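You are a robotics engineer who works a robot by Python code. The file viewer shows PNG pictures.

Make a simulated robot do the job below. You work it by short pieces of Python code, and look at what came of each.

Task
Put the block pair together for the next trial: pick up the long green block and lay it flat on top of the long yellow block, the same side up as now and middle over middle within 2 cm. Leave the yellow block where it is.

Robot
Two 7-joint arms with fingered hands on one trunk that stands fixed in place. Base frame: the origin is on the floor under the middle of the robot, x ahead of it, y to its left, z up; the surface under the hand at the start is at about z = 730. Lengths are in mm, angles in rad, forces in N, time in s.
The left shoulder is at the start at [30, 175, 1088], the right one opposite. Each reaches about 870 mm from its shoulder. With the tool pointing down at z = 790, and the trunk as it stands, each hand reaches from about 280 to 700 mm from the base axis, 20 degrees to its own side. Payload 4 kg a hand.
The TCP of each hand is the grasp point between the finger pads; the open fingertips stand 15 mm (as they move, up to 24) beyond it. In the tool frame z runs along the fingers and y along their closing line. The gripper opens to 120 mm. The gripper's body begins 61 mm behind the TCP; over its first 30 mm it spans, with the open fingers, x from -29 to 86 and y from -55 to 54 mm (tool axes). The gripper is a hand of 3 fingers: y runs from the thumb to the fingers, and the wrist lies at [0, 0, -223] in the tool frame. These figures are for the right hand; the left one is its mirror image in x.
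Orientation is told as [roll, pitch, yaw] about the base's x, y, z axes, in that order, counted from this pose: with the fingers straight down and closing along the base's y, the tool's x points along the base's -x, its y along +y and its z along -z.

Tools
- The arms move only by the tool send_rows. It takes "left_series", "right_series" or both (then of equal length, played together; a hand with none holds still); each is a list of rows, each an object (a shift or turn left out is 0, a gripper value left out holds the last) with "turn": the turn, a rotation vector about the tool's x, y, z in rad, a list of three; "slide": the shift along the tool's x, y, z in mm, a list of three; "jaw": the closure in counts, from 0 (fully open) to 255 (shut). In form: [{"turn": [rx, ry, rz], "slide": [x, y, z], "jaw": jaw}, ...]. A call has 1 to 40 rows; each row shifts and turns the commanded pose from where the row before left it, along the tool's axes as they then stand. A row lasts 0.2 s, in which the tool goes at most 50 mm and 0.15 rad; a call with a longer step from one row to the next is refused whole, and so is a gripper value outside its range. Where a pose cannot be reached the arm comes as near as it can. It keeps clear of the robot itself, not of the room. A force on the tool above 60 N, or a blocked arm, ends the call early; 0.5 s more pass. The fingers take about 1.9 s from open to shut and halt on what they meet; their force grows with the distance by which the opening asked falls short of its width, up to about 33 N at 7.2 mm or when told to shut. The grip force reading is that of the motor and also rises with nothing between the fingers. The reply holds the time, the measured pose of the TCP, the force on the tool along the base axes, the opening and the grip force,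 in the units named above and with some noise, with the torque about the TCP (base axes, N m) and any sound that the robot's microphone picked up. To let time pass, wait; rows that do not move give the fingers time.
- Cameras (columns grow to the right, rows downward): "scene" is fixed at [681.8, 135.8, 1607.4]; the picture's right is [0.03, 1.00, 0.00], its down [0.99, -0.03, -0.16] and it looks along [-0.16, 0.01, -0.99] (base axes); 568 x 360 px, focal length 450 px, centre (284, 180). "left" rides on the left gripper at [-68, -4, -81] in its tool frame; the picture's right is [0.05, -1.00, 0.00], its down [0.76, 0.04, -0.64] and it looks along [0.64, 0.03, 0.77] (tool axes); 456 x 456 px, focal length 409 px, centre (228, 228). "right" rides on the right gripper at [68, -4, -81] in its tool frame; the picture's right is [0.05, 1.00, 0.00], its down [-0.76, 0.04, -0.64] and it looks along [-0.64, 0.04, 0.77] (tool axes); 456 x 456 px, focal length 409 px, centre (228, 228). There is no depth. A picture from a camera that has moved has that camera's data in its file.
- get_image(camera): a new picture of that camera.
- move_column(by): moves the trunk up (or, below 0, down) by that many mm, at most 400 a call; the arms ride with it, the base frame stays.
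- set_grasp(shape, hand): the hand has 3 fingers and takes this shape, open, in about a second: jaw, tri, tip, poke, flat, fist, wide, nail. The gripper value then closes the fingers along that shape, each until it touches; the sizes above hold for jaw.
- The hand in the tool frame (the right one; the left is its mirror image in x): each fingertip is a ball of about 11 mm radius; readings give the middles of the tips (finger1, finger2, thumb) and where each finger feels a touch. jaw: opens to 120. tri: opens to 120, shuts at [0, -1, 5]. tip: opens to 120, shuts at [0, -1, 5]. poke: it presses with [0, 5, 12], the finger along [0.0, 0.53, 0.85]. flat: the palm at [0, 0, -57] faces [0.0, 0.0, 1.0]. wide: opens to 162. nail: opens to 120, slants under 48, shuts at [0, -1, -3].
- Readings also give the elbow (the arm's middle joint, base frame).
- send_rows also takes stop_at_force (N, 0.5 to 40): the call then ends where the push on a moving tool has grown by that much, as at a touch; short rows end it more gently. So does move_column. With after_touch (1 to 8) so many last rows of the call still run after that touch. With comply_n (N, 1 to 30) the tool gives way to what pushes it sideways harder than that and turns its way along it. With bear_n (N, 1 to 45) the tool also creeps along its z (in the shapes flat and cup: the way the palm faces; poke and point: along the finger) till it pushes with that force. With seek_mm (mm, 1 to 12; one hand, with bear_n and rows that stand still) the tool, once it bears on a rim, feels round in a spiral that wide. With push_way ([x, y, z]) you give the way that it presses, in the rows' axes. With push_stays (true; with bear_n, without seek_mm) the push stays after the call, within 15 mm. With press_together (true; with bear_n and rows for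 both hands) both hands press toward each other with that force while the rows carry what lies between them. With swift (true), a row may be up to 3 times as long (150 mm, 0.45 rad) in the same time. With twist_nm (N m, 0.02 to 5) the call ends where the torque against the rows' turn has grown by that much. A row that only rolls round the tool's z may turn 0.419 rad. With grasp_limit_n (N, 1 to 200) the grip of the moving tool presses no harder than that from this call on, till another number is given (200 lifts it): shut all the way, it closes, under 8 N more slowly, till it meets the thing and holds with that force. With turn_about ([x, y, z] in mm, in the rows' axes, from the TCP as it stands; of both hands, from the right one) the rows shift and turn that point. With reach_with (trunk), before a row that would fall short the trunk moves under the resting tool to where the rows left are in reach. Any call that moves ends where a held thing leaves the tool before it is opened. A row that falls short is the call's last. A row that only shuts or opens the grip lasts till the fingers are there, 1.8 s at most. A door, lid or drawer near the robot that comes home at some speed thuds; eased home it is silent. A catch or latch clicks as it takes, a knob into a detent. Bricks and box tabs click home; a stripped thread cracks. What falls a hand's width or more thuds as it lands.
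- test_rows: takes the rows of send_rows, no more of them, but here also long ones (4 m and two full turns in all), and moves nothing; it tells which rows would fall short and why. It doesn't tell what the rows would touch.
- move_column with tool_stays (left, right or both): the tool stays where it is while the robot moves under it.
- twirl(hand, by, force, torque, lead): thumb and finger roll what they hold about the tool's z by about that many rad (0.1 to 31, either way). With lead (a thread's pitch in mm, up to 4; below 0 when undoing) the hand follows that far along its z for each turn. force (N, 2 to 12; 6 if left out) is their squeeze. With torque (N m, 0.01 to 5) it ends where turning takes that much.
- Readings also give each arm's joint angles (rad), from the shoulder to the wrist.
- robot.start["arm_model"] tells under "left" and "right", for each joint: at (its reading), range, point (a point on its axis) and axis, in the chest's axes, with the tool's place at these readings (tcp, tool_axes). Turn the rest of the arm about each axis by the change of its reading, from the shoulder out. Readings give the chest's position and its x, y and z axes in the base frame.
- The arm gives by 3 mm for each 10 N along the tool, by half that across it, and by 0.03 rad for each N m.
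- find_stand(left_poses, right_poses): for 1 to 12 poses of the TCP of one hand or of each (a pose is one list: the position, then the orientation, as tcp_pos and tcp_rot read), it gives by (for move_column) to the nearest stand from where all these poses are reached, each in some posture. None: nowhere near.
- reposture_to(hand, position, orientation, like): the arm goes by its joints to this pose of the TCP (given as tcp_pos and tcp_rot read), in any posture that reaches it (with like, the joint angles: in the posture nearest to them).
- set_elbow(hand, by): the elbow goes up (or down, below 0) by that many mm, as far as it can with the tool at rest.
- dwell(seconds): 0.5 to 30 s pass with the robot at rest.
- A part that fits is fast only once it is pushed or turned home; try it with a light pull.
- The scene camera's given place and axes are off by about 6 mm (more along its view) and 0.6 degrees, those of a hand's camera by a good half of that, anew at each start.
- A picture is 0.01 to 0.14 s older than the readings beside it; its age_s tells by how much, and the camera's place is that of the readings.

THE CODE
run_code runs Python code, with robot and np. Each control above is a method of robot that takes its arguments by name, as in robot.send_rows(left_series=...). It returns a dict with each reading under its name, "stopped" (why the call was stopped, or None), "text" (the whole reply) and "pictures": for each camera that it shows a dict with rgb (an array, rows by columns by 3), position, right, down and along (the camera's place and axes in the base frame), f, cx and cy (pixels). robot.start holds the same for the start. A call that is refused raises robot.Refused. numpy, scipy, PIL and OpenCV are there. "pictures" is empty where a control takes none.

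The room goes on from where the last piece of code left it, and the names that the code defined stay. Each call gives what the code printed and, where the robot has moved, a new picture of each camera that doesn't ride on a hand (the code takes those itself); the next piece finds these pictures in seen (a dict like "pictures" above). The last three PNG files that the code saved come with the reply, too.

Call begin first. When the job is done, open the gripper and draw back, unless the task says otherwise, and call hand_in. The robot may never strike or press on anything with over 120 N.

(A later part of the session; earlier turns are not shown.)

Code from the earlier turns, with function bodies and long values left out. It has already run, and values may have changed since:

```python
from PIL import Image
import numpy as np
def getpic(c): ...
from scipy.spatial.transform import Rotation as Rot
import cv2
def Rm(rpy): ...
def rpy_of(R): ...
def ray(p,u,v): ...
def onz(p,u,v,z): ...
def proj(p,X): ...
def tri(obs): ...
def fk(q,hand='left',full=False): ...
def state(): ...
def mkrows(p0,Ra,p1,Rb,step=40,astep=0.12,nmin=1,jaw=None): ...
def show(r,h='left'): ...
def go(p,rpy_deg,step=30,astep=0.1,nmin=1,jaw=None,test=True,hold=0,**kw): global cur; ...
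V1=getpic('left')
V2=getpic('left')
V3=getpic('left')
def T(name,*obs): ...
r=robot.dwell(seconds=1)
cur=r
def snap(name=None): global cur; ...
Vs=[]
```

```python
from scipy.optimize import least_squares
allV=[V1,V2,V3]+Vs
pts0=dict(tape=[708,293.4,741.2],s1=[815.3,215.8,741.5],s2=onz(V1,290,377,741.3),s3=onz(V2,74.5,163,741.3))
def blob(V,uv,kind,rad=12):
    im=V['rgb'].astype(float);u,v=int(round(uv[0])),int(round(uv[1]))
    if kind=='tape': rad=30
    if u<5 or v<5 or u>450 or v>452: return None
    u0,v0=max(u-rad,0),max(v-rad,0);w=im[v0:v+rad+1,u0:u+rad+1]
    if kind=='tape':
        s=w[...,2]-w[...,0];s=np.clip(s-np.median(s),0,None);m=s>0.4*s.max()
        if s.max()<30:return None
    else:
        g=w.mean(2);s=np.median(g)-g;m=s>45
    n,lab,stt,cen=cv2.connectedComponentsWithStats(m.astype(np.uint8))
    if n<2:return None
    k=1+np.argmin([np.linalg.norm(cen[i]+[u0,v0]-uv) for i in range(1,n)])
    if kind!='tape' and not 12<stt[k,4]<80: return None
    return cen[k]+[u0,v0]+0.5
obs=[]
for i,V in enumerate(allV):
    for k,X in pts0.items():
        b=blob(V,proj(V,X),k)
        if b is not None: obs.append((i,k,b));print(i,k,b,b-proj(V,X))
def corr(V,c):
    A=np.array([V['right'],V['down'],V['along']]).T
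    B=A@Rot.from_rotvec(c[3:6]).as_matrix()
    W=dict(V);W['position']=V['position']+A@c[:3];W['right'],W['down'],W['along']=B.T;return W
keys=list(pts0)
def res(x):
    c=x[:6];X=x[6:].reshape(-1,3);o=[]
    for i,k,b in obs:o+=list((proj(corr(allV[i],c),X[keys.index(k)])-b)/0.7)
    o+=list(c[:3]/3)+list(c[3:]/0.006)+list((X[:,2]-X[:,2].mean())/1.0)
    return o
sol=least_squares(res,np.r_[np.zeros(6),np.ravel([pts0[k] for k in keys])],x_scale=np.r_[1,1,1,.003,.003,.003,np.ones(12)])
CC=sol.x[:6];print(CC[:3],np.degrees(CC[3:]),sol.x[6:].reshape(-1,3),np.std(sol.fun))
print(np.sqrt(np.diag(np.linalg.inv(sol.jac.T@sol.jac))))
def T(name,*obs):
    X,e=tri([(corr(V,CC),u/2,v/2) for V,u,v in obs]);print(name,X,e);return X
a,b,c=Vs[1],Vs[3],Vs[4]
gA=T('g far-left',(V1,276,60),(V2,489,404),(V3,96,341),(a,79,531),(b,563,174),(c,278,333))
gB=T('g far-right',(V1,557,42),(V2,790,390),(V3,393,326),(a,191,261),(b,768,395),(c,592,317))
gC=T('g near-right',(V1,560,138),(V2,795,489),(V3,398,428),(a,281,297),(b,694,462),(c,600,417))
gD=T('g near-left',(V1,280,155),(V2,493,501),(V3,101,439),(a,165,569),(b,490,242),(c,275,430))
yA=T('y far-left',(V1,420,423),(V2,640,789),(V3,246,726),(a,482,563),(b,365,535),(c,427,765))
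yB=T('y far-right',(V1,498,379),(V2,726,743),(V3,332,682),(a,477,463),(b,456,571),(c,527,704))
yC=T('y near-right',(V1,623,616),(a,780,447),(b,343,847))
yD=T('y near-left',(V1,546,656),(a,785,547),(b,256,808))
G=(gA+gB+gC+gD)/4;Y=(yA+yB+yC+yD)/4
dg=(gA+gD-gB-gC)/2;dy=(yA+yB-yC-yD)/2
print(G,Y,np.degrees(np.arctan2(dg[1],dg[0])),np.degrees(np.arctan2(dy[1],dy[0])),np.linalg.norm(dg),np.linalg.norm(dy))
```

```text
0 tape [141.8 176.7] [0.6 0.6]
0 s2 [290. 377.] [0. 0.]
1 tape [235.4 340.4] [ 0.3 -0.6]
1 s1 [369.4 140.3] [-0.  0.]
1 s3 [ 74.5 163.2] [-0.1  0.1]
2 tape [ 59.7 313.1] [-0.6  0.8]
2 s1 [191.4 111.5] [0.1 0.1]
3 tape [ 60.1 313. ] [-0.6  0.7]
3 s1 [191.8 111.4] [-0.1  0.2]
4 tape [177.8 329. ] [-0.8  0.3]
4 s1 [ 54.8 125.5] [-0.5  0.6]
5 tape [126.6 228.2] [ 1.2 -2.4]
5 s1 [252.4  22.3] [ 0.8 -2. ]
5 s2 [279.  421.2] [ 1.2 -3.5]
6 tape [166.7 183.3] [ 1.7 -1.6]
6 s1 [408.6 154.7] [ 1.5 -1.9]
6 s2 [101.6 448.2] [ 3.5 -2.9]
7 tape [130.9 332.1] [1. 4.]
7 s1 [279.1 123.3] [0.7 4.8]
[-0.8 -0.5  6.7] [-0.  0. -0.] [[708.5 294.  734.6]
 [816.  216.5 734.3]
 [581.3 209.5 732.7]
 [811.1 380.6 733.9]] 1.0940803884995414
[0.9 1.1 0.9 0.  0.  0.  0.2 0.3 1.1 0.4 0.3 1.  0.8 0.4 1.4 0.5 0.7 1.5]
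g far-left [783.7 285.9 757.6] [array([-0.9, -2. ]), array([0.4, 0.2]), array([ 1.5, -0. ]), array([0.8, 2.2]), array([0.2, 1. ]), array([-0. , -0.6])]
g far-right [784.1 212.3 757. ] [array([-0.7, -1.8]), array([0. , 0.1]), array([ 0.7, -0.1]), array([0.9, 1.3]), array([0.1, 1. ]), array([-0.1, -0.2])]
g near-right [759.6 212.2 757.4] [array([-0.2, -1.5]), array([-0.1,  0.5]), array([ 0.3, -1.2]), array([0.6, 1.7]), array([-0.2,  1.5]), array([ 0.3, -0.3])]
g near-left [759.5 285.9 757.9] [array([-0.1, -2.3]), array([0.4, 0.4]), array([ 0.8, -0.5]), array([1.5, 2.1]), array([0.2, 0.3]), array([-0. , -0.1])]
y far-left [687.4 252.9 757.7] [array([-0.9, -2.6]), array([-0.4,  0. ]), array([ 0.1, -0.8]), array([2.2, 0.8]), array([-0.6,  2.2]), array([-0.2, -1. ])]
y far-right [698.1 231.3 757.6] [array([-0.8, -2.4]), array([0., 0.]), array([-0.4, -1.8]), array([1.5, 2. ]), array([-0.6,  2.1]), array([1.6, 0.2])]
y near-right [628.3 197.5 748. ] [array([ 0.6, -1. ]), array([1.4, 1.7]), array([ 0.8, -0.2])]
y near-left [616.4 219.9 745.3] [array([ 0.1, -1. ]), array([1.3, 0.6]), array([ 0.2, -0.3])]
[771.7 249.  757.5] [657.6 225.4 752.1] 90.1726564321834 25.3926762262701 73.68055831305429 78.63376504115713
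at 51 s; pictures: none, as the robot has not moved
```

```python
ca=corr(Vs[1],CC)
yc=[onz(ca,u/2,v/2,757.5) for u,v in [(482,563),(477,463),(780,447),(785,547)]]
Y=np.mean(yc,0);dy=(yc[0]+yc[1]-yc[2]-yc[3])/2;print(Y,np.degrees(np.arctan2(dy[1],dy[0])),np.linalg.norm(dy))
Rg=Rot.from_euler('x',3,degrees=True).as_matrix()@Rm([0,np.radians(-30),0])
print(np.degrees(rpy_of(Rg)))
def tips(r):
    R=Rm(r['left_tcp_rot']);return np.array([np.array(r['left_tcp_pos'])+R@np.array(t) for t in r['left_fingertips']])
rows=mkrows(cur['left_tcp_pos'],Rm(cur['left_tcp_rot']),[771.5,249,805],Rg)+mkrows([771.5,249,805],Rg,[771.5,249,752],Rg,step=10)
print(robot.test_rows(left_series=rows)['text'])
go([771.5,249,805],Rg,step=20,astep=0.06,hold=3,jaw=25)
V=snap('a.png');show(cur);print(tips(cur))
```

```text
[660.5 225.6 757.5] 25.933360388593442 74.15347970225326
[  3.5 -30.   -1.7]
every row is in reach
left fingertips at the last pose, as now bent (base frame): [[786.0, 319.0, 759.0], [760.0, 321.0, 744.0], [772.0, 177.0, 746.0]]
stop None | pos [772.4, 248.4, 805.8] rot [  3.4 -29.9  -1.9] F [1.0, 0.7, -0.3] gap 108.9 grip 0.1 elbow [351.2, 249.5, 1030.8] q [0.195, 1.25, 0.414, 0.583, -0.885, 0.867, 1.717]
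    left_mean force: [0.11, 0.27, 0.47]
stop None | pos [772.4, 248.4, 805.8] rot [  3.4 -29.9  -1.9] F [0.6, -0.8, -0.5] gap 108.9 grip 0.0 elbow [355.1, 249.6, 1034.5] q [0.195, 1.25, 0.414, 0.583, -0.885, 0.866, 1.717]
    left_mean force: [0.06, 0.11, 0.32]
[[788.1 312.3 812.5]
 [762.7 313.  797.3]
 [773.2 182.8 799.9]]
at 53 s; pictures: scene, a.png
```

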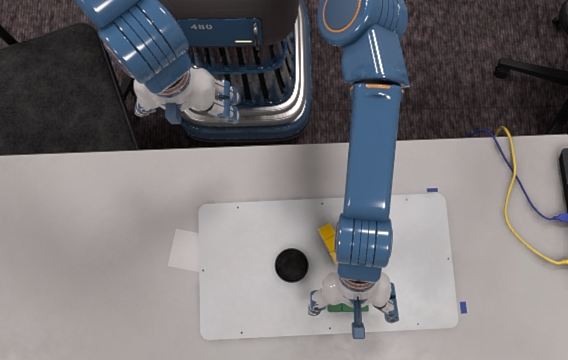

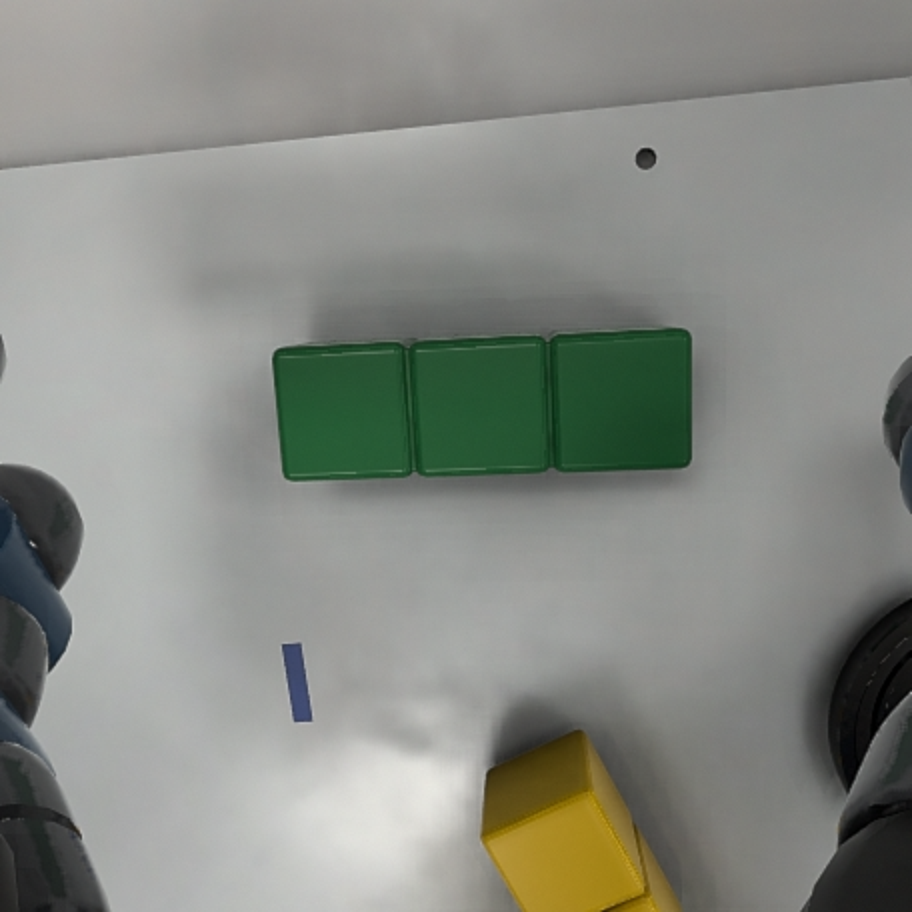

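```python
cv=corr(V,CC)
gc=[onz(cv,u/2,v/2,757.5) for u,v in [(271,348),(692,329),(692,467),(283,481)]];print(np.array(gc),np.mean(gc,0))
go([771.5,249,772],Rg,step=8,hold=2,stop_at_force=3)
V=snap('a.png');print(tips(cur))
go([771.5,249,748],Rg,step=1.5,stop_at_force=2.5)
print(tips(cur));print(cur['text'])
V=snap('b.png');show(cur)
```

```text
[[783.5 286.  757.5]
 [783.4 212.4 757.5]
 [759.4 212.3 757.5]
 [759.2 285.9 757.5]] [771.4 249.1 757.5]
stop None | pos [770.7, 251.1, 770.6] rot [  3.5 -29.8  -1.4] F [-0.1, 0.1, -0.1] gap 108.9 grip 0.1 elbow [356.8, 247.4, 1016.0] q [0.213, 1.29, 0.387, 0.6, -0.89, 0.805, 1.742]
    left_mean force: [0.0, 0.17, -0.15]
[[785.7 315.2 777.5]
 [760.4 315.7 762.3]
 [772.1 185.6 764.7]]
stop stopped in row 16 (left hand): the force on the tool changed by as much as was asked; the commanded pose now lies on the row's line, as far along as the tool got | pos [770.2, 248.8, 752.5] rot [  3.7 -29.9  -1.8] F [0.2, 0.4, 1.3] gap 109.4 grip 0.1 elbow [355.8, 247.0, 1004.5] q [0.215, 1.319, 0.375, 0.593, -0.892, 0.777, 1.744]
    left_touch: [-, [21.5, 73.6, 14.8], [8.3, -76.7, 13.8]]
[[785.6 312.7 759.5]
 [760.3 313.4 744.2]
 [771.2 183.2 746.3]]
clock: 60.0
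left_tcp_pos: [770.2, 248.8, 752.5]
left_tcp_rot: [0.064, -0.522, -0.032]
left_contact_force: [0.2, 0.4, 1.3]
left_ft_torque: [0.05, 0.01, -0.03]
left_finger_gap: 109.4
left_grip_force: 0.1
left_shape: jaw
left_fingertips: [[-15.1, 64.2, 4.7], [14.5, 64.0, 5.3], [0.4, -65.8, 2.7]]
left_touch: [-, [21.5, 73.6, 14.8], [8.3, -76.7, 13.8]]
left_joint angles: [0.215, 1.319, 0.375, 0.593, -0.892, 0.777, 1.744]
left_elbow: [355.8, 247.0, 1004.5]
right_tcp_pos: [448.0, -15.7, 937.3]
right_tcp_rot: [0.0, -0.001, 0.0]
right_contact_force: [-0.5, 0.3, 0.4]
right_ft_torque: [-0.02, 0.01, 0.03]
right_finger_gap: 119.9
right_grip_force: 0.0
right_shape: jaw
right_fingertips: [[14.7, 70.1, 5.2], [-15.8, 70.8, 4.6], [0.0, -71.6, 2.8]]
right_joint angles: [-0.403, 0.532, 0.093, 1.676, -0.393, 1.14, -0.881]
right_elbow: [212.2, -190.7, 1257.2]
left joints allow a turn about the tool's z of: [4.712, -1.396]
trunk travel left (down, up): [-40.0, 500.0]
chest position: [-0.2, 1.3, 979.0]
chest axes: [[1.0, 0.0, -0.0003], [0.0, 1.0, 0.0001], [0.0003, -0.0001, 1.0]]
stopped in row 16 (left hand): the force on the tool changed by as much as was asked; the commanded pose now lies on the row's line, as far along as the tool got
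stop None | pos [769.8, 249.1, 753.6] rot [  3.8 -29.9  -1.8] F [-0.7, 0.1, 1.3] gap 107.9 grip 0.2 elbow [356.4, 244.0, 1009.4] q [0.215, 1.312, 0.372, 0.607, -0.894, 0.771, 1.749]
    left_mean force: [0.03, 0.51, 1.41]
    left_touch: [-, [20.4, 71.1, 14.5], [7.9, -76.9, 13.4]]
at 61 s; pictures: scene, a.png, b.png
```

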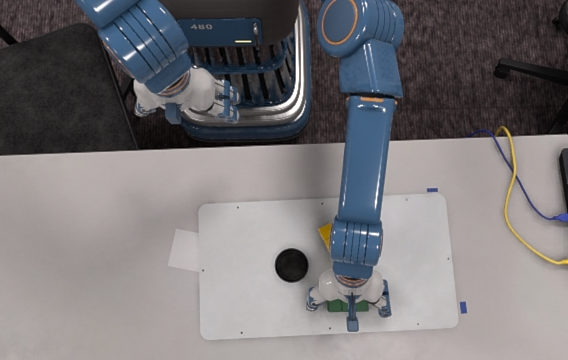

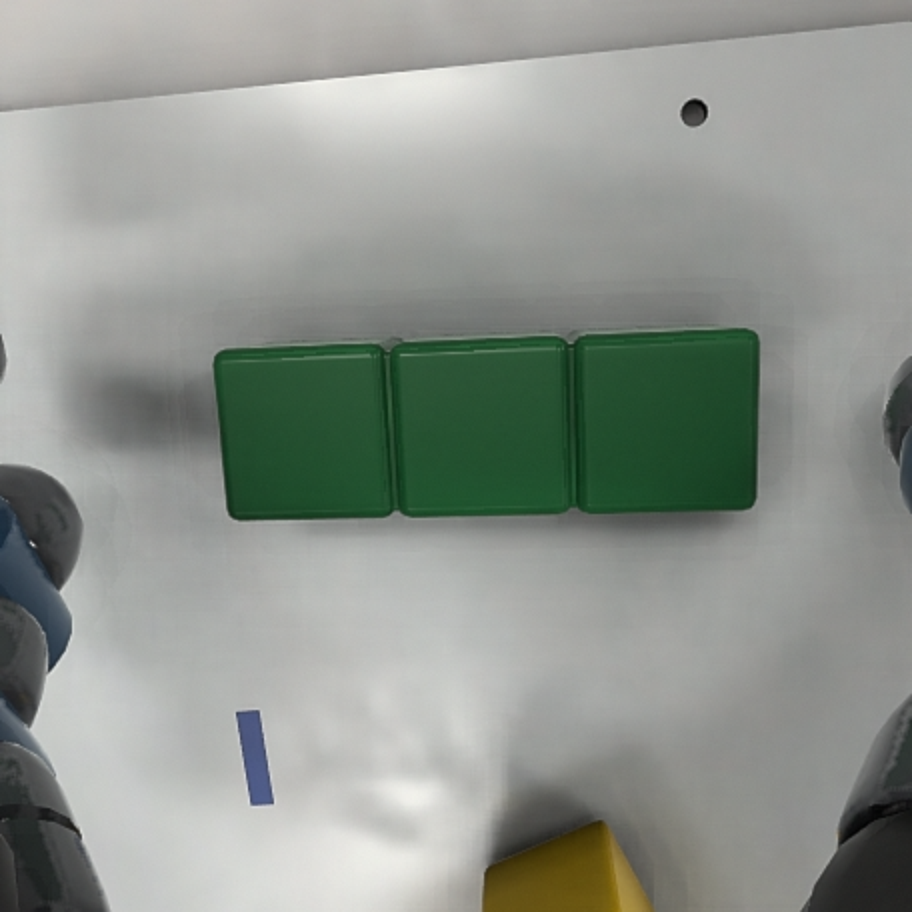

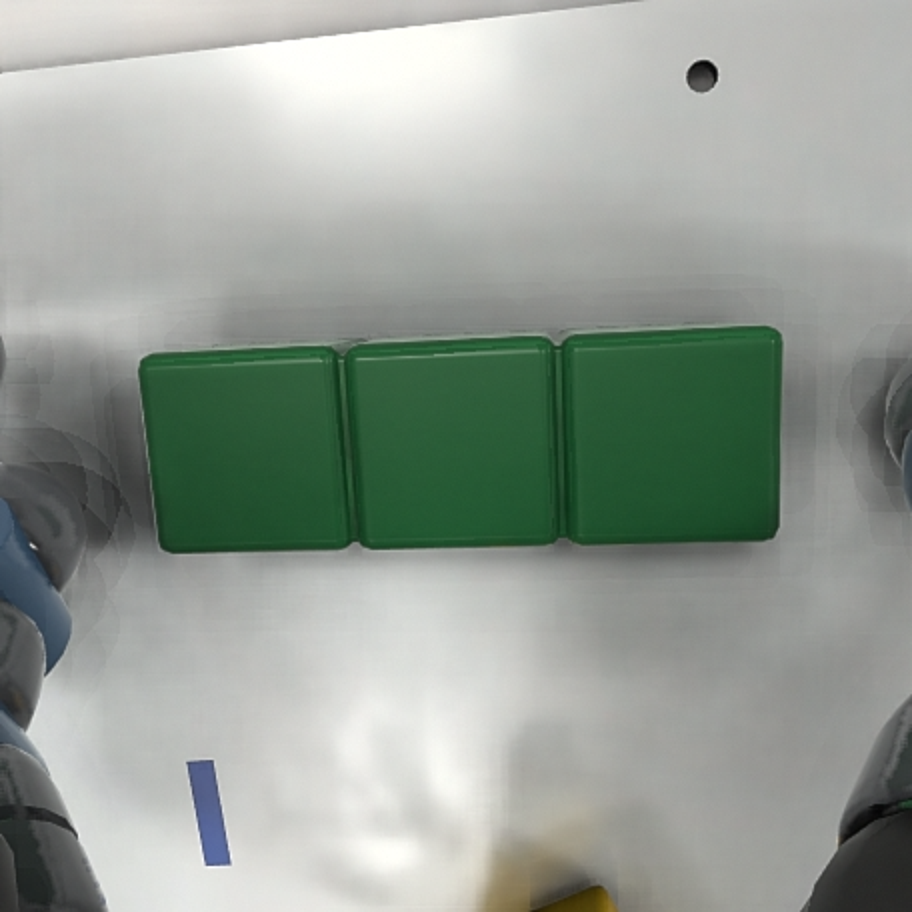

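```python
go([771.5,249,755.3],Rg,step=1.5,hold=3)
cur=robot.send_rows(left_series=[{'jaw':45},{'jaw':60},{'jaw':72},{},{}]);show(cur);print(tips(cur))
V=snap('a.png')
cv=corr(V,CC)
for t in tips(cur):print(2*proj(cv,t))
```

```text
stop None | pos [772.5, 248.3, 753.6] rot [  3.6 -29.9  -1.8] F [-0.4, 0.4, 0.3] gap 109.1 grip 0.0 elbow [355.6, 247.3, 1004.2] q [0.211, 1.323, 0.377, 0.579, -0.888, 0.784, 1.737]
    left_mean force: [0.2, 0.04, -0.18]
stop None | pos [771.5, 249.2, 756.6] rot [  3.7 -30.   -1.9] F [0.0, 2.2, 2.2] gap 66.7 grip 0.9 elbow [355.8, 242.8, 1002.6] q [0.211, 1.319, 0.377, 0.581, -0.888, 0.785, 1.735]
    left_mean force: [0.31, 0.36, 2.0]
    left_touch: [-, [17.1, 44.5, 11.2], [1.0, -33.5, 3.1]]
[[786.4 290.4 762.3]
 [761.2 298.8 747.6]
 [772.8 205.3 752.3]]
[107.7 348. ]
[119.  530.8]
[826.7 429.7]
at 64 s; pictures: scene, a.png
```

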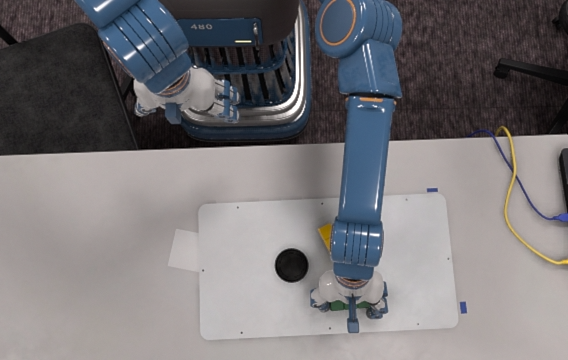

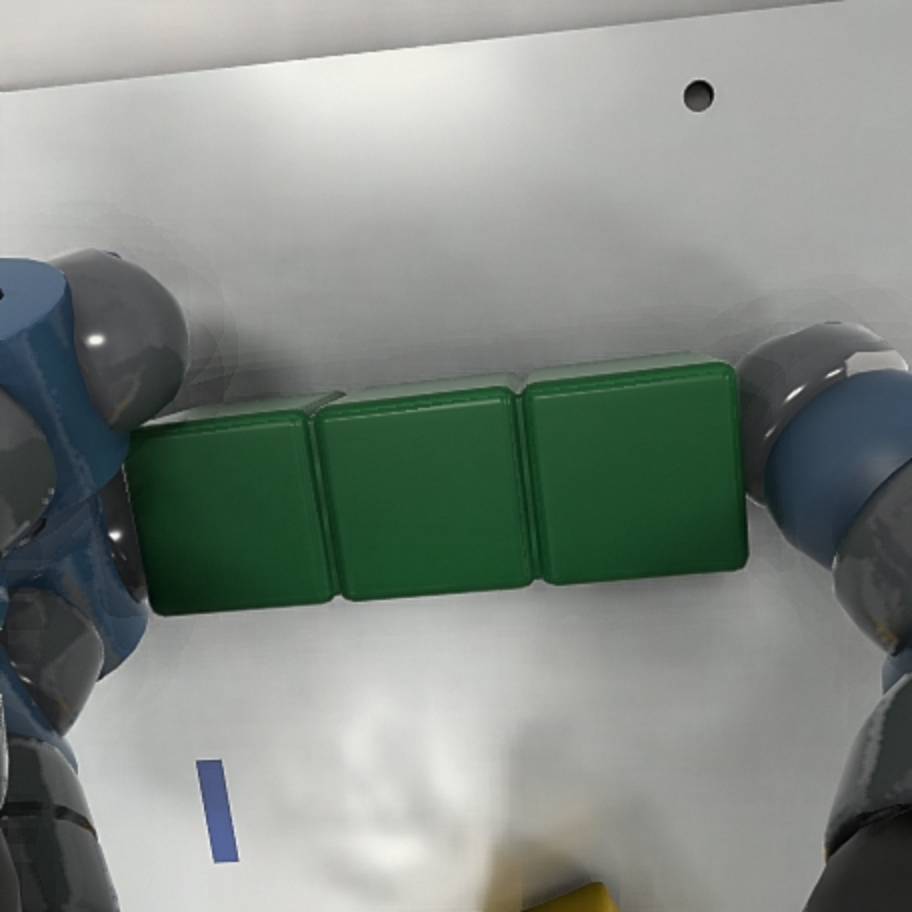

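```python
print(cur['text'])
def pnp(cv,uv,L=74,W=24.6,X0=None):
    mdl=np.array([[W/2,L/2,0],[W/2,-L/2,0],[-W/2,-L/2,0],[-W/2,L/2,0]])
    def f(x):
        R=Rot.from_rotvec(x[3:]).as_matrix()
        return np.ravel([proj(cv,x[:3]+R@m)-np.array(p)/2 for m,p in zip(mdl,uv)])
    s=least_squares(f,np.r_[771,249,757,0,0,0] if X0 is None else X0,x_scale=[1,1,1,.02,.02,.02])
    print('top centre',s.x[:3],'rot',np.degrees(s.x[3:]),'res',np.abs(s.fun).max());return s.x
uv=[(121,430),(735,360),(749,569),(153,618)]
print(np.array([onz(cv,u/2,v/2,757.5) for u,v in uv]))
pnp(cv,uv)
```

```text
clock: 64.0
left_tcp_pos: [771.4, 249.1, 756.5]
left_tcp_rot: [0.065, -0.521, -0.031]
left_contact_force: [-0.4, 0.5, 2.7]
left_mean force: [-0.06, 0.61, 2.38]
left_ft_torque: [0.16, 0.02, -0.02]
left_finger_gap: 66.7
left_grip_force: 0.4
left_shape: jaw
left_fingertips: [[-14.8, 40.8, 5.0], [14.8, 49.0, 5.0], [-0.2, -44.1, 2.3]]
left_touch: [-, [17.4, 44.5, 11.3], [0.7, -33.7, 3.8]]
left_joint angles: [0.211, 1.321, 0.377, 0.581, -0.888, 0.785, 1.735]
left_elbow: [355.8, 242.8, 1002.6]
right_tcp_pos: [448.0, -15.6, 937.4]
right_tcp_rot: [0.0, -0.001, 0.0]
right_contact_force: [0.1, 0.4, 0.2]
right_mean force: [0.31, -0.27, -0.45]
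right_ft_torque: [-0.01, -0.04, 0.01]
right_finger_gap: 119.9
right_grip_force: 0.1
right_shape: jaw
right_fingertips: [[14.7, 70.1, 5.2], [-15.8, 70.8, 4.6], [0.0, -71.6, 2.8]]
right_joint angles: [-0.403, 0.532, 0.093, 1.676, -0.393, 1.14, -0.881]
right_elbow: [212.2, -190.7, 1257.2]
trunk travel left (down, up): [-40.0, 500.0]
chest position: [-0.3, 1.3, 979.0]
chest axes: [[1.0, 0.0, -0.0002], [0.0, 1.0, 0.0], [0.0002, 0.0, 1.0]]
[[776.5 291.5 757.5]
 [782.1 217.5 757.5]
 [757.1 215.5 757.5]
 [751.9 290.2 757.5]]
top centre [767.1 253.8 758.3] rot [-0.9  1.7  4.3] res 0.5704683514637168
at 64 s; pictures: none, as the robot has not moved
```

```python
Rg2=Rot.from_euler('z',-2.5,degrees=True).as_matrix()@Rot.from_euler('x',4.5,degrees=True).as_matrix()@Rm([0,np.radians(-30),0])
cur=robot.send_rows(left_series=[{'jaw':40},{},{}]);show(cur)
go([772.6,253,759],Rg2,step=1.5,astep=0.02,hold=3)
V=snap('a.png');show(cur);print(tips(cur))
```

```text
stop None | pos [772.2, 248.2, 755.1] rot [  3.4 -30.   -1.6] F [0.9, 0.7, 0.2] gap 101.8 grip 0.0 elbow [355.4, 243.7, 1005.5] q [0.213, 1.325, 0.38, 0.578, -0.885, 0.784, 1.731]
    left_mean force: [-0.12, 0.2, 1.24]
    left_touch: [-, [21.6, 67.1, 16.7], -]
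stop None | pos [772.1, 252.5, 759.2] rot [  4.9 -29.9  -4.9] F [0.6, -0.1, -0.9] gap 101.8 grip 0.0 elbow [356.2, 247.0, 1006.9] q [0.218, 1.323, 0.391, 0.56, -0.88, 0.798, 1.663]
    left_mean force: [0.1, 0.14, 0.17]
stop None | pos [772.1, 252.6, 759.2] rot [  4.9 -29.9  -4.9] F [-0.2, -1.2, -0.9] gap 101.8 grip 0.2 elbow [354.4, 244.2, 1005.0] q [0.218, 1.323, 0.391, 0.56, -0.88, 0.798, 1.663]
    left_mean force: [0.32, 0.32, 0.05]
[[789.8 312.6 767.1]
 [763.6 314.7 751.8]
 [771.4 189.8 750.9]]
at 68 s; pictures: scene, a.png
```

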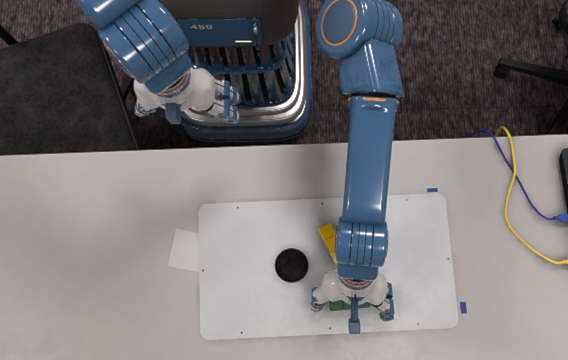

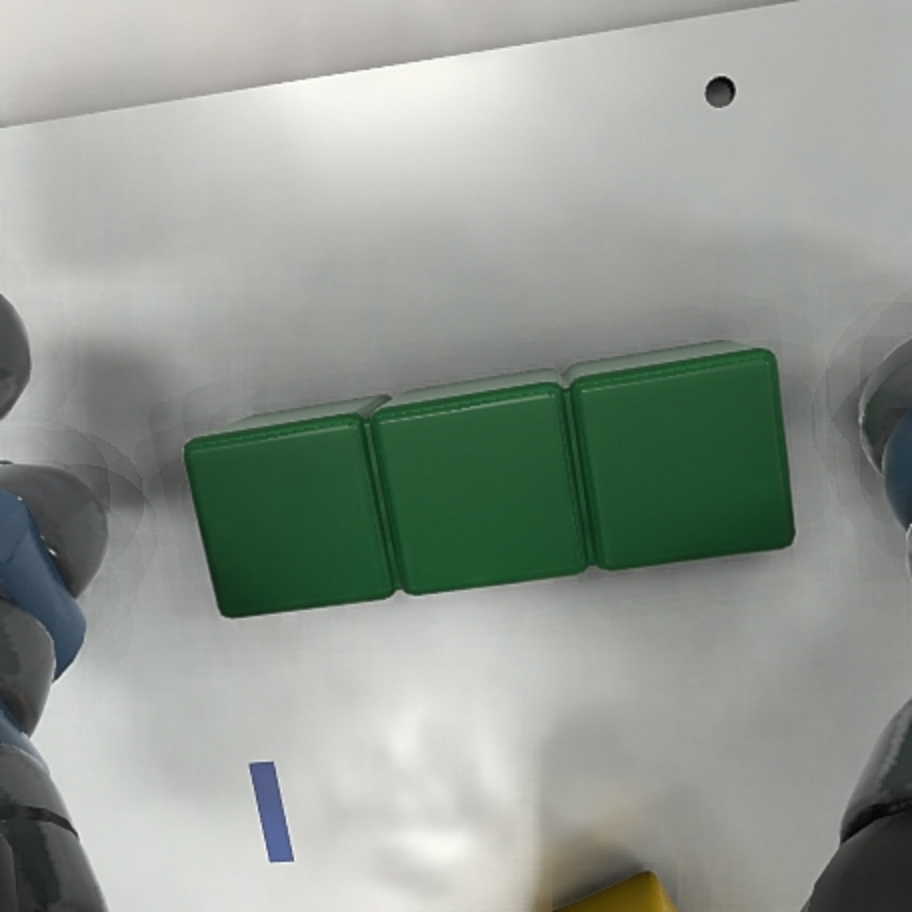

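```python
cv=corr(V,CC)
xg=pnp(cv,[(181,440),(774,346),(797,546),(221,620)])
for j in [55,70,82]:
    cur=robot.send_rows(left_series=[{'jaw':j},{},{}],grasp_limit_n=8);show(cur);print(tips(cur))
    if 'left_touch' in cur['text']: break
V=snap('a.png')
```

```text
top centre [767.  252.2 755.5] rot [-0.   0.6  4.6] res 0.4466182060465371
stop None | pos [772.1, 252.5, 759.2] rot [  4.9 -29.9  -4.9] F [-0.2, -0.6, -0.2] gap 96.2 grip 0.1 elbow [354.4, 244.2, 1005.0] q [0.218, 1.323, 0.391, 0.56, -0.88, 0.798, 1.663]
    left_mean force: [-0.01, -0.11, -0.18]
[[789.8 309.  766.8]
 [764.1 311.6 751.2]
 [771.9 193.8 751.6]]
stop None | pos [772.1, 252.6, 759.2] rot [  4.9 -29.9  -4.9] F [0.1, 0.1, 0.8] gap 85.8 grip 0.0 elbow [355.1, 248.6, 1004.6] q [0.218, 1.323, 0.391, 0.56, -0.88, 0.798, 1.663]
    left_mean force: [-0.05, -0.03, 0.07]
[[790.  304.  766.1]
 [763.8 306.9 751.1]
 [771.  195.7 752.5]]
stop None | pos [772.1, 252.6, 759.2] rot [  4.9 -29.9  -4.9] F [-0.6, -0.5, -0.5] gap 81.4 grip 0.1 elbow [357.0, 248.6, 1006.9] q [0.218, 1.323, 0.391, 0.56, -0.88, 0.798, 1.663]
    left_mean force: [-0.18, -0.17, 0.07]
[[788.9 302.3 765.9]
 [763.5 304.7 751. ]
 [771.  199.8 752.7]]
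at 72 s; pictures: scene, a.png
```

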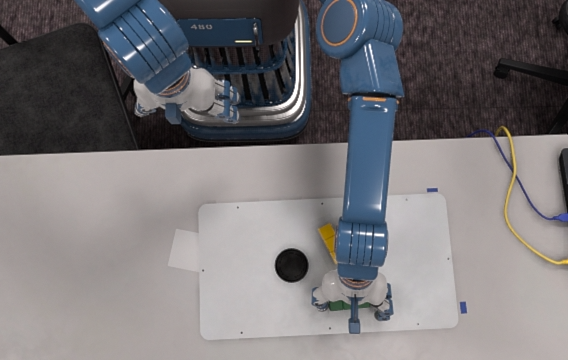

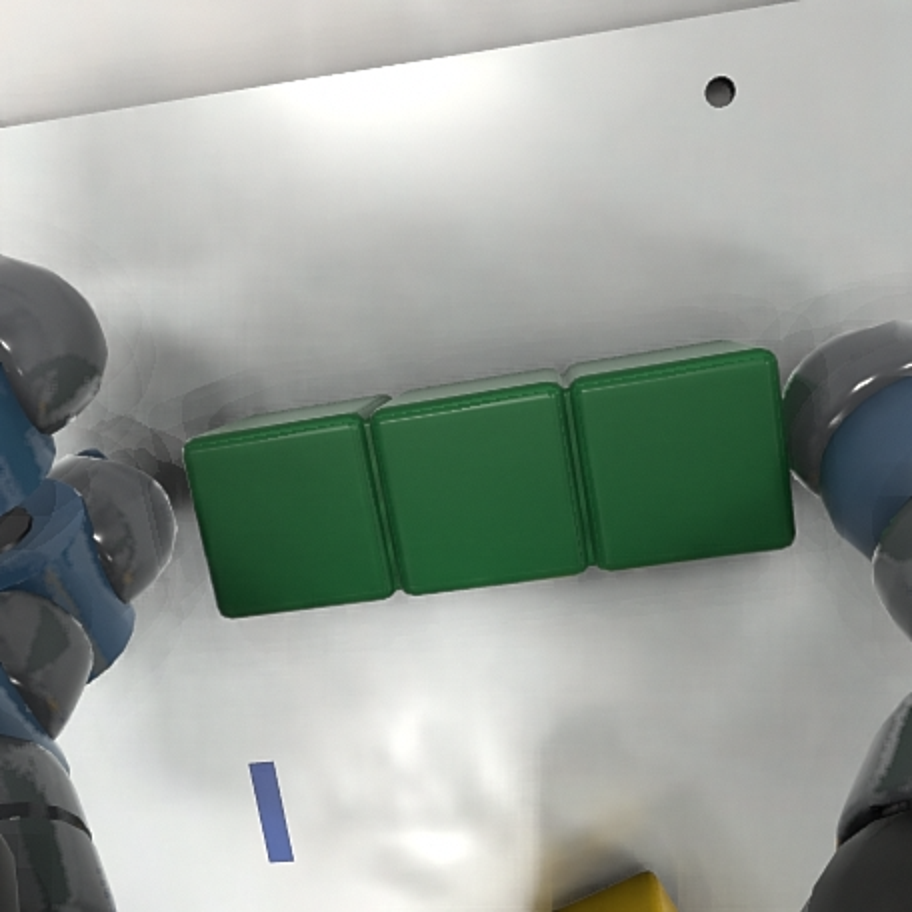

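```python
Rc=Rm(cur['left_tcp_rot'])
cur=robot.send_rows(left_series=[{'slide':(Rc.T@np.array([0,0,-1.2])).tolist()},{},{}]);show(cur);print(tips(cur))
for j in [95,105,118]:
    cur=robot.send_rows(left_series=[{'jaw':j},{},{},{}],grasp_limit_n=8);show(cur);print(tips(cur))
V=snap('a.png');show(cur)
```

```text
stop None | pos [772.7, 252.9, 755.5] rot [  4.9 -29.7  -4.8] F [-0.5, 0.1, -0.2] gap 81.4 grip 0.1 elbow [359.4, 247.1, 1002.3] q [0.22, 1.325, 0.389, 0.562, -0.881, 0.794, 1.663]
    left_mean force: [0.4, 0.19, 0.39]
[[789.4 302.6 762.3]
 [764.  304.9 747.4]
 [771.7 200.1 749. ]]
stop None | pos [772.7, 252.8, 755.7] rot [  4.9 -29.8  -4.9] F [-0.2, -0.5, -0.6] gap 75.2 grip 0.1 elbow [359.4, 247.1, 1002.3] q [0.22, 1.325, 0.389, 0.562, -0.881, 0.794, 1.663]
    left_mean force: [0.08, 0.02, -0.14]
[[790.3 299.3 762.2]
 [764.9 303.4 748.3]
 [771.7 203.1 748.9]]
stop None | pos [772.7, 252.8, 755.7] rot [  4.9 -29.8  -4.9] F [0.4, 0.3, 0.7] gap 71.5 grip 0.1 elbow [359.4, 247.1, 1002.3] q [0.22, 1.325, 0.389, 0.562, -0.881, 0.794, 1.663]
    left_mean force: [0.12, -0.03, -0.07]
    left_touch: [-, [13.3, 37.0, 5.4], [1.8, -36.9, 3.3]]
[[790.1 298.1 762.7]
 [763.7 301.1 747.5]
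 [772.4 205.5 749.1]]
stop None | pos [772.7, 252.9, 755.7] rot [  4.8 -29.8  -4.8] F [0.3, 0.6, 0.0] gap 66.4 grip 6.1 elbow [359.4, 247.1, 1002.3] q [0.218, 1.325, 0.389, 0.562, -0.881, 0.794, 1.665]
    left_mean force: [-0.01, -0.3, 0.07]
    left_touch: [-, [13.9, 39.2, 5.1], [1.6, -34.5, 2.9]]
[[789.6 290.8 762.6]
 [763.7 301.2 747.4]
 [772.5 208.4 749.8]]
stop None | pos [772.8, 252.8, 755.6] rot [  4.9 -29.8  -4.8] F [-0.1, -0.4, -0.2] gap 65.0 grip 6.0 elbow [359.4, 247.1, 1002.3] q [0.22, 1.326, 0.389, 0.562, -0.881, 0.794, 1.663]
    left_mean force: [-0.08, -0.04, -0.2]
    left_touch: [-, [15.5, 38.4, 4.2], [2.0, -35.1, 3.1]]
at 78 s; pictures: scene, a.png
```

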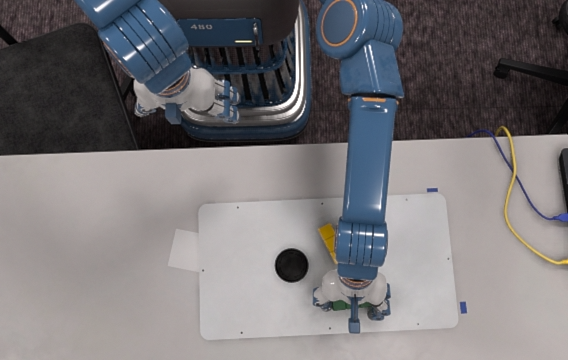

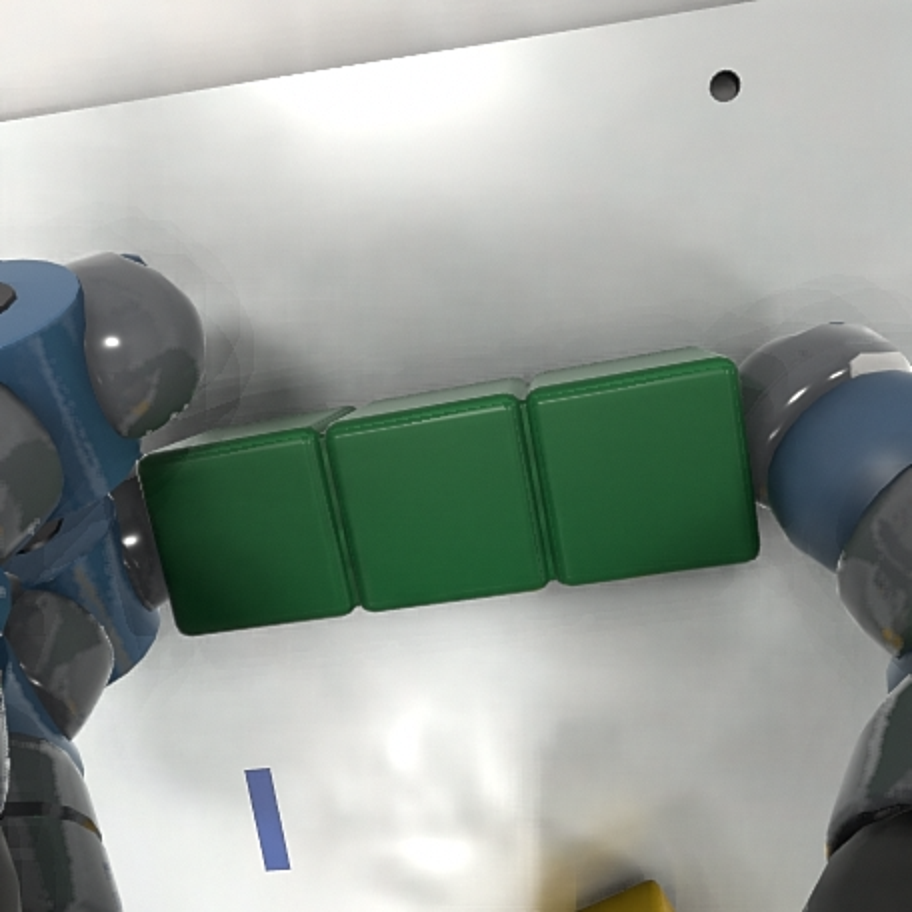

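```python
Vg=V;xg=pnp(corr(V,CC),[(137,458),(735,356),(762,558),(179,638)])
p=np.array(cur['left_tcp_pos'])
go(p+[-1,0,15],Rg2,step=3,hold=2)
V=snap('a.png');show(cur)
```

```text
top centre [766.9 256.6 756.6] rot [0.4 0.8 5.2] res 0.801814628780221
stop None | pos [769.9, 254.0, 772.5] rot [  5.2 -30.1  -5.5] F [-0.1, 0.1, -0.4] gap 65.2 grip 4.2 elbow [351.6, 252.2, 1014.7] q [0.218, 1.281, 0.382, 0.611, -0.881, 0.791, 1.676]
    left_mean force: [-0.1, -0.12, -0.38]
    left_touch: [-, [14.7, 39.1, 5.0], [1.3, -34.8, 3.0]]
stop None | pos [769.9, 254.0, 772.4] rot [  5.2 -30.1  -5.5] F [-0.2, 0.8, -0.2] gap 65.8 grip 6.9 elbow [351.6, 252.2, 1014.7] q [0.218, 1.281, 0.382, 0.611, -0.881, 0.791, 1.676]
    left_mean force: [0.0, 0.12, -0.28]
    left_touch: [-, [13.7, 38.8, 4.9], [1.7, -34.9, 2.7]]
at 80 s; pictures: scene, a.png
```

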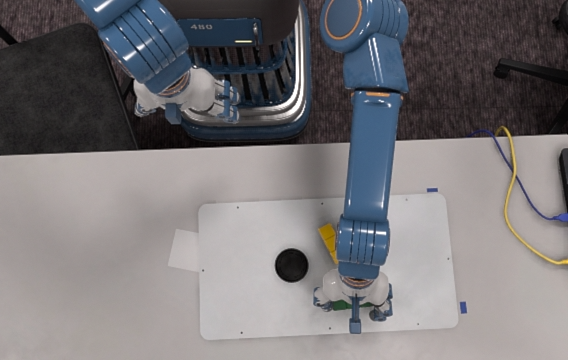

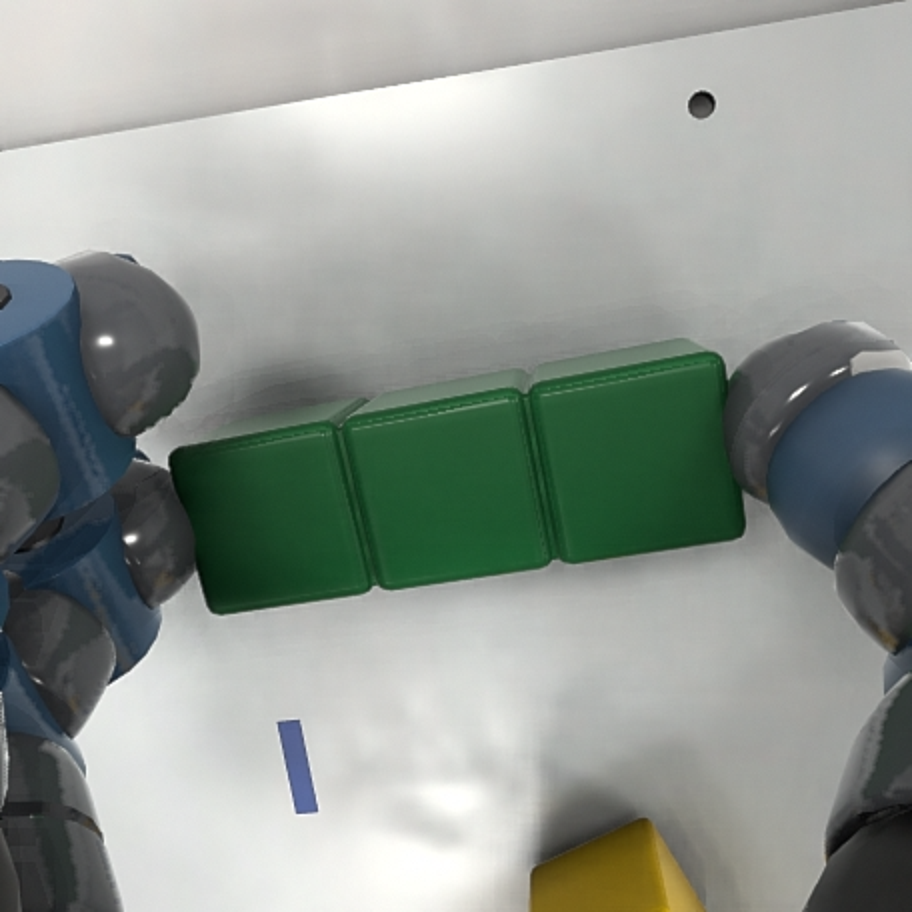

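```python
x1=pnp(corr(V,CC),[(167,450),(722,349),(748,535),(213,617)])
print(tips(cur))
V=snap('b.png');show(cur)
```

```text
top centre [766.1 256.8 762.4] rot [ 0.4 -2.6  5.5] res 0.416420304609062
[[787.6 292.6 779.3]
 [761.2 301.6 763.6]
 [769.3 209.5 766.3]]
stop None | pos [769.9, 254.0, 772.4] rot [  5.2 -30.1  -5.5] F [0.3, -0.1, -0.4] gap 65.9 grip 5.9 elbow [351.6, 252.2, 1014.7] q [0.218, 1.281, 0.382, 0.611, -0.881, 0.791, 1.676]
    left_mean force: [-0.01, -0.24, -0.22]
    left_touch: [-, [14.3, 39.5, 5.1], [2.4, -35.3, 3.5]]
at 81 s; pictures: scene, b.png
```

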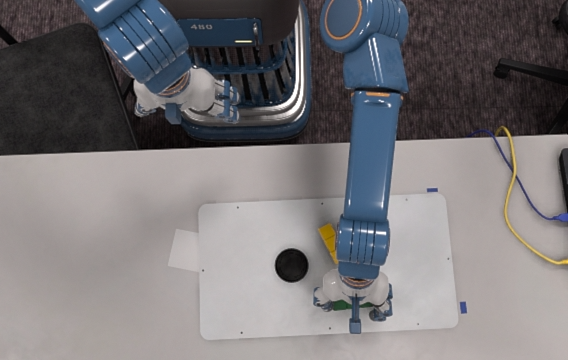

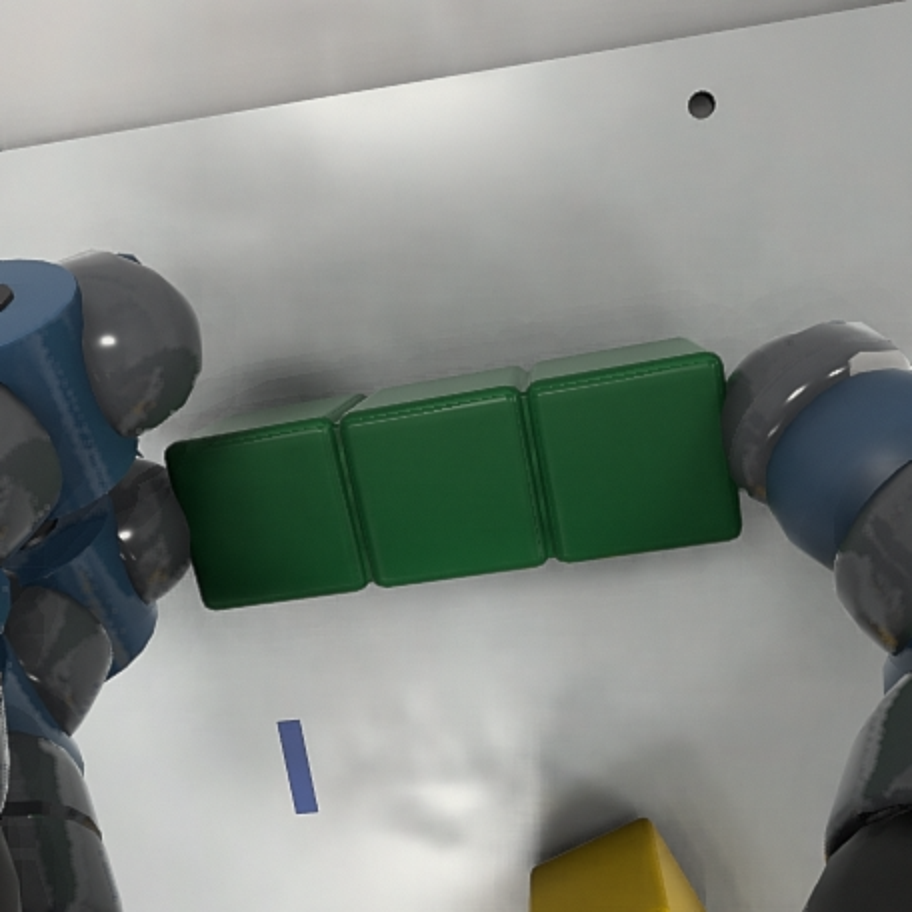

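```python
p=np.array(cur['left_tcp_pos'])
go(p+[0,0,-7.5],Rm(cur['left_tcp_rot']),step=1.5,hold=3)
V=snap('a.png');show(cur)
cur=robot.send_rows(left_series=[{'jaw':100},{'jaw':85},{'jaw':70},{},{}]);show(cur)
V=snap('b.png');show(cur)
```

```text
stop None | pos [770.5, 253.2, 763.5] rot [  5.3 -30.1  -5.4] F [-0.4, 0.2, 2.0] gap 65.9 grip 6.5 elbow [355.7, 250.5, 1015.3] q [0.222, 1.288, 0.375, 0.62, -0.883, 0.775, 1.682]
    left_mean force: [0.44, -0.31, 0.04]
    left_touch: [-, [14.1, 39.4, 4.9], [2.5, -35.1, 3.3]]
stop None | pos [770.4, 253.1, 763.5] rot [  5.3 -30.1  -5.4] F [-0.5, -0.5, 1.0] gap 65.0 grip 5.5 elbow [355.7, 250.5, 1015.3] q [0.222, 1.288, 0.375, 0.62, -0.883, 0.775, 1.682]
    left_mean force: [0.08, 0.05, 0.5]
    left_touch: [-, [13.9, 39.5, 5.3], [2.3, -34.6, 2.7]]
stop None | pos [770.5, 253.2, 763.4] rot [  5.3 -30.   -5.4] F [0.4, 0.3, -0.6] gap 87.3 grip 0.0 elbow [355.7, 250.5, 1015.3] q [0.222, 1.288, 0.375, 0.62, -0.883, 0.773, 1.682]
    left_mean force: [0.13, -0.22, 0.26]
stop None | pos [770.5, 253.2, 763.4] rot [  5.3 -30.   -5.4] F [-0.7, 0.3, -0.9] gap 87.3 grip 0.1 elbow [357.1, 250.0, 1013.6] q [0.222, 1.288, 0.375, 0.62, -0.883, 0.773, 1.682]
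    left_mean force: [-0.43, -0.27, 0.07]
at 86 s; pictures: scene, a.png, b.png
```

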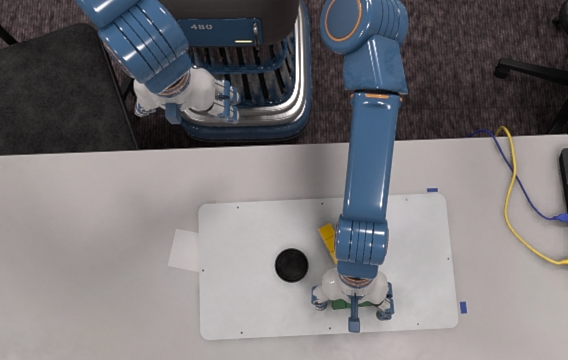

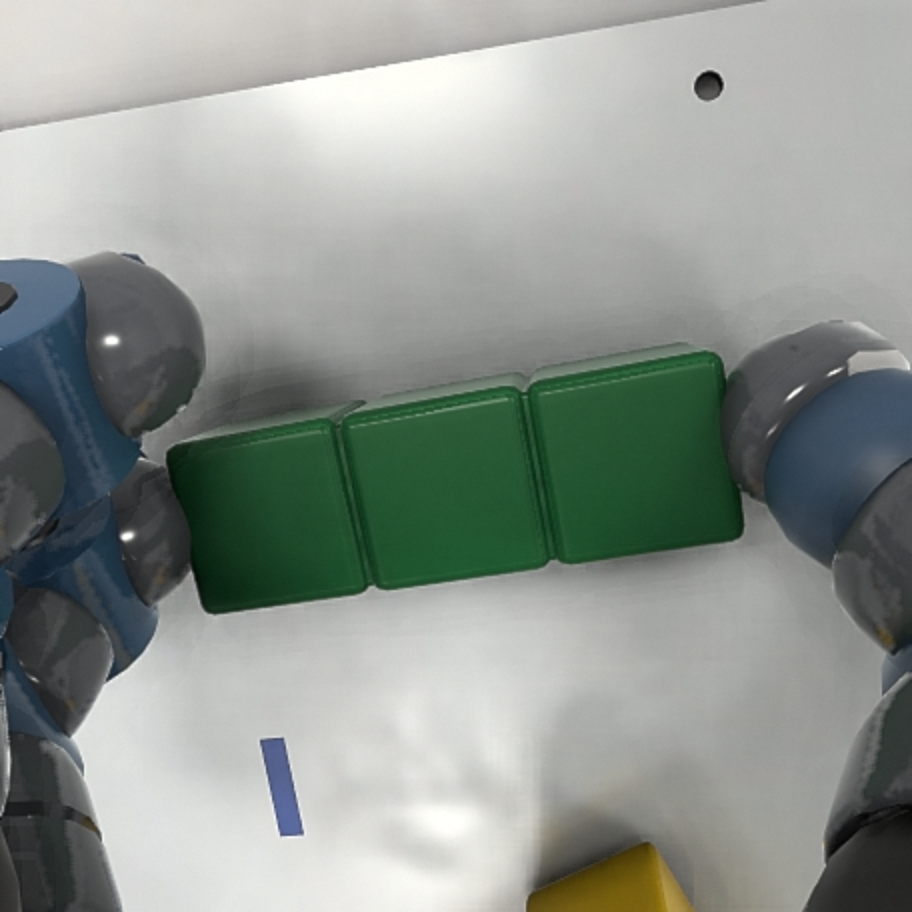

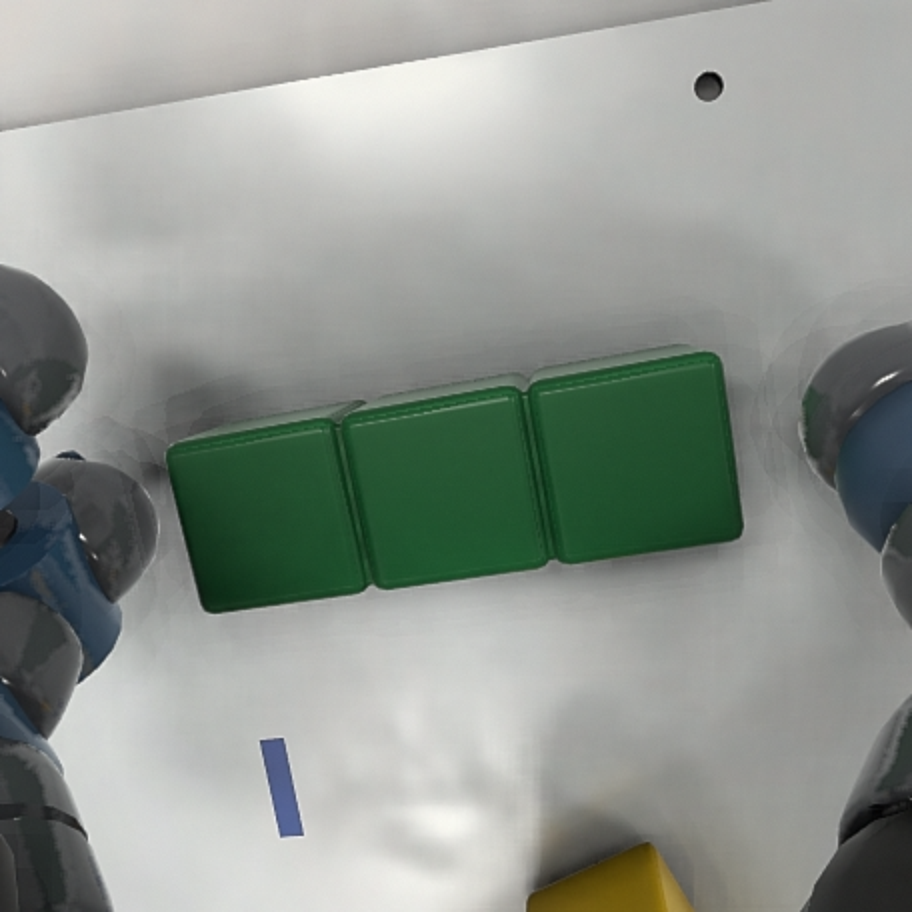

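```python
x1=pnp(corr(V,CC),[(165,448),(722,349),(746,539),(205,615)])
go([772.7,254.5,756],Rg2,step=1.5,astep=0.02,hold=3);print(tips(cur))
if cur['left_tcp_pos'][2]>757.2 or cur['left_tcp_pos'][2]<754.5:
    go([772.7,254.5,756],Rg2,step=1.5,astep=0.02,hold=3);print(tips(cur))
cur=robot.send_rows(left_series=[{'jaw':85},{'jaw':95},{'jaw':105},{},{'jaw':120},{'jaw':140},{},{},{},{}],grasp_limit_n=18);show(cur);print(tips(cur))
Va=snap('a.png');show(cur)
```

```text
top centre [765.6 257.3 755.2] rot [-0.1 -0.8  5.1] res 0.7968215101055875
stop None | pos [773.1, 256.5, 755.9] rot [  5.3 -30.   -5. ] F [-0.7, 0.6, -0.9] gap 87.3 grip 0.0 elbow [354.2, 247.1, 1005.1] q [0.215, 1.328, 0.379, 0.555, -0.876, 0.789, 1.662]
    left_mean force: [-0.11, 0.35, -0.18]
[[790.4 309.  762.9]
 [764.6 311.9 749. ]
 [772.  202.3 747.5]]
stop None | pos [773.4, 256.6, 756.1] rot [  5.4 -29.9  -5. ] F [0.3, -0.3, 0.6] gap 60.1 grip 17.7 elbow [356.7, 242.8, 999.7] q [0.213, 1.332, 0.379, 0.548, -0.874, 0.791, 1.66]
    left_mean force: [-0.04, 0.16, 0.2]
    left_touch: [-, [14.7, 41.0, 5.6], [1.9, -32.9, 3.2]]
[[789.  284.6 763.4]
 [763.4 305.9 747.8]
 [773.  215.4 750. ]]
stop None | pos [773.3, 256.5, 756.1] rot [  5.4 -29.9  -5. ] F [-1.2, -0.2, -0.1] gap 60.1 grip 17.8 elbow [356.7, 242.8, 999.7] q [0.213, 1.332, 0.379, 0.548, -0.876, 0.791, 1.66]
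    left_mean force: [-0.44, 0.12, 0.82]
    left_touch: [-, [15.3, 40.9, 4.7], [2.2, -33.2, 2.3]]
at 91 s; pictures: scene, a.png
```

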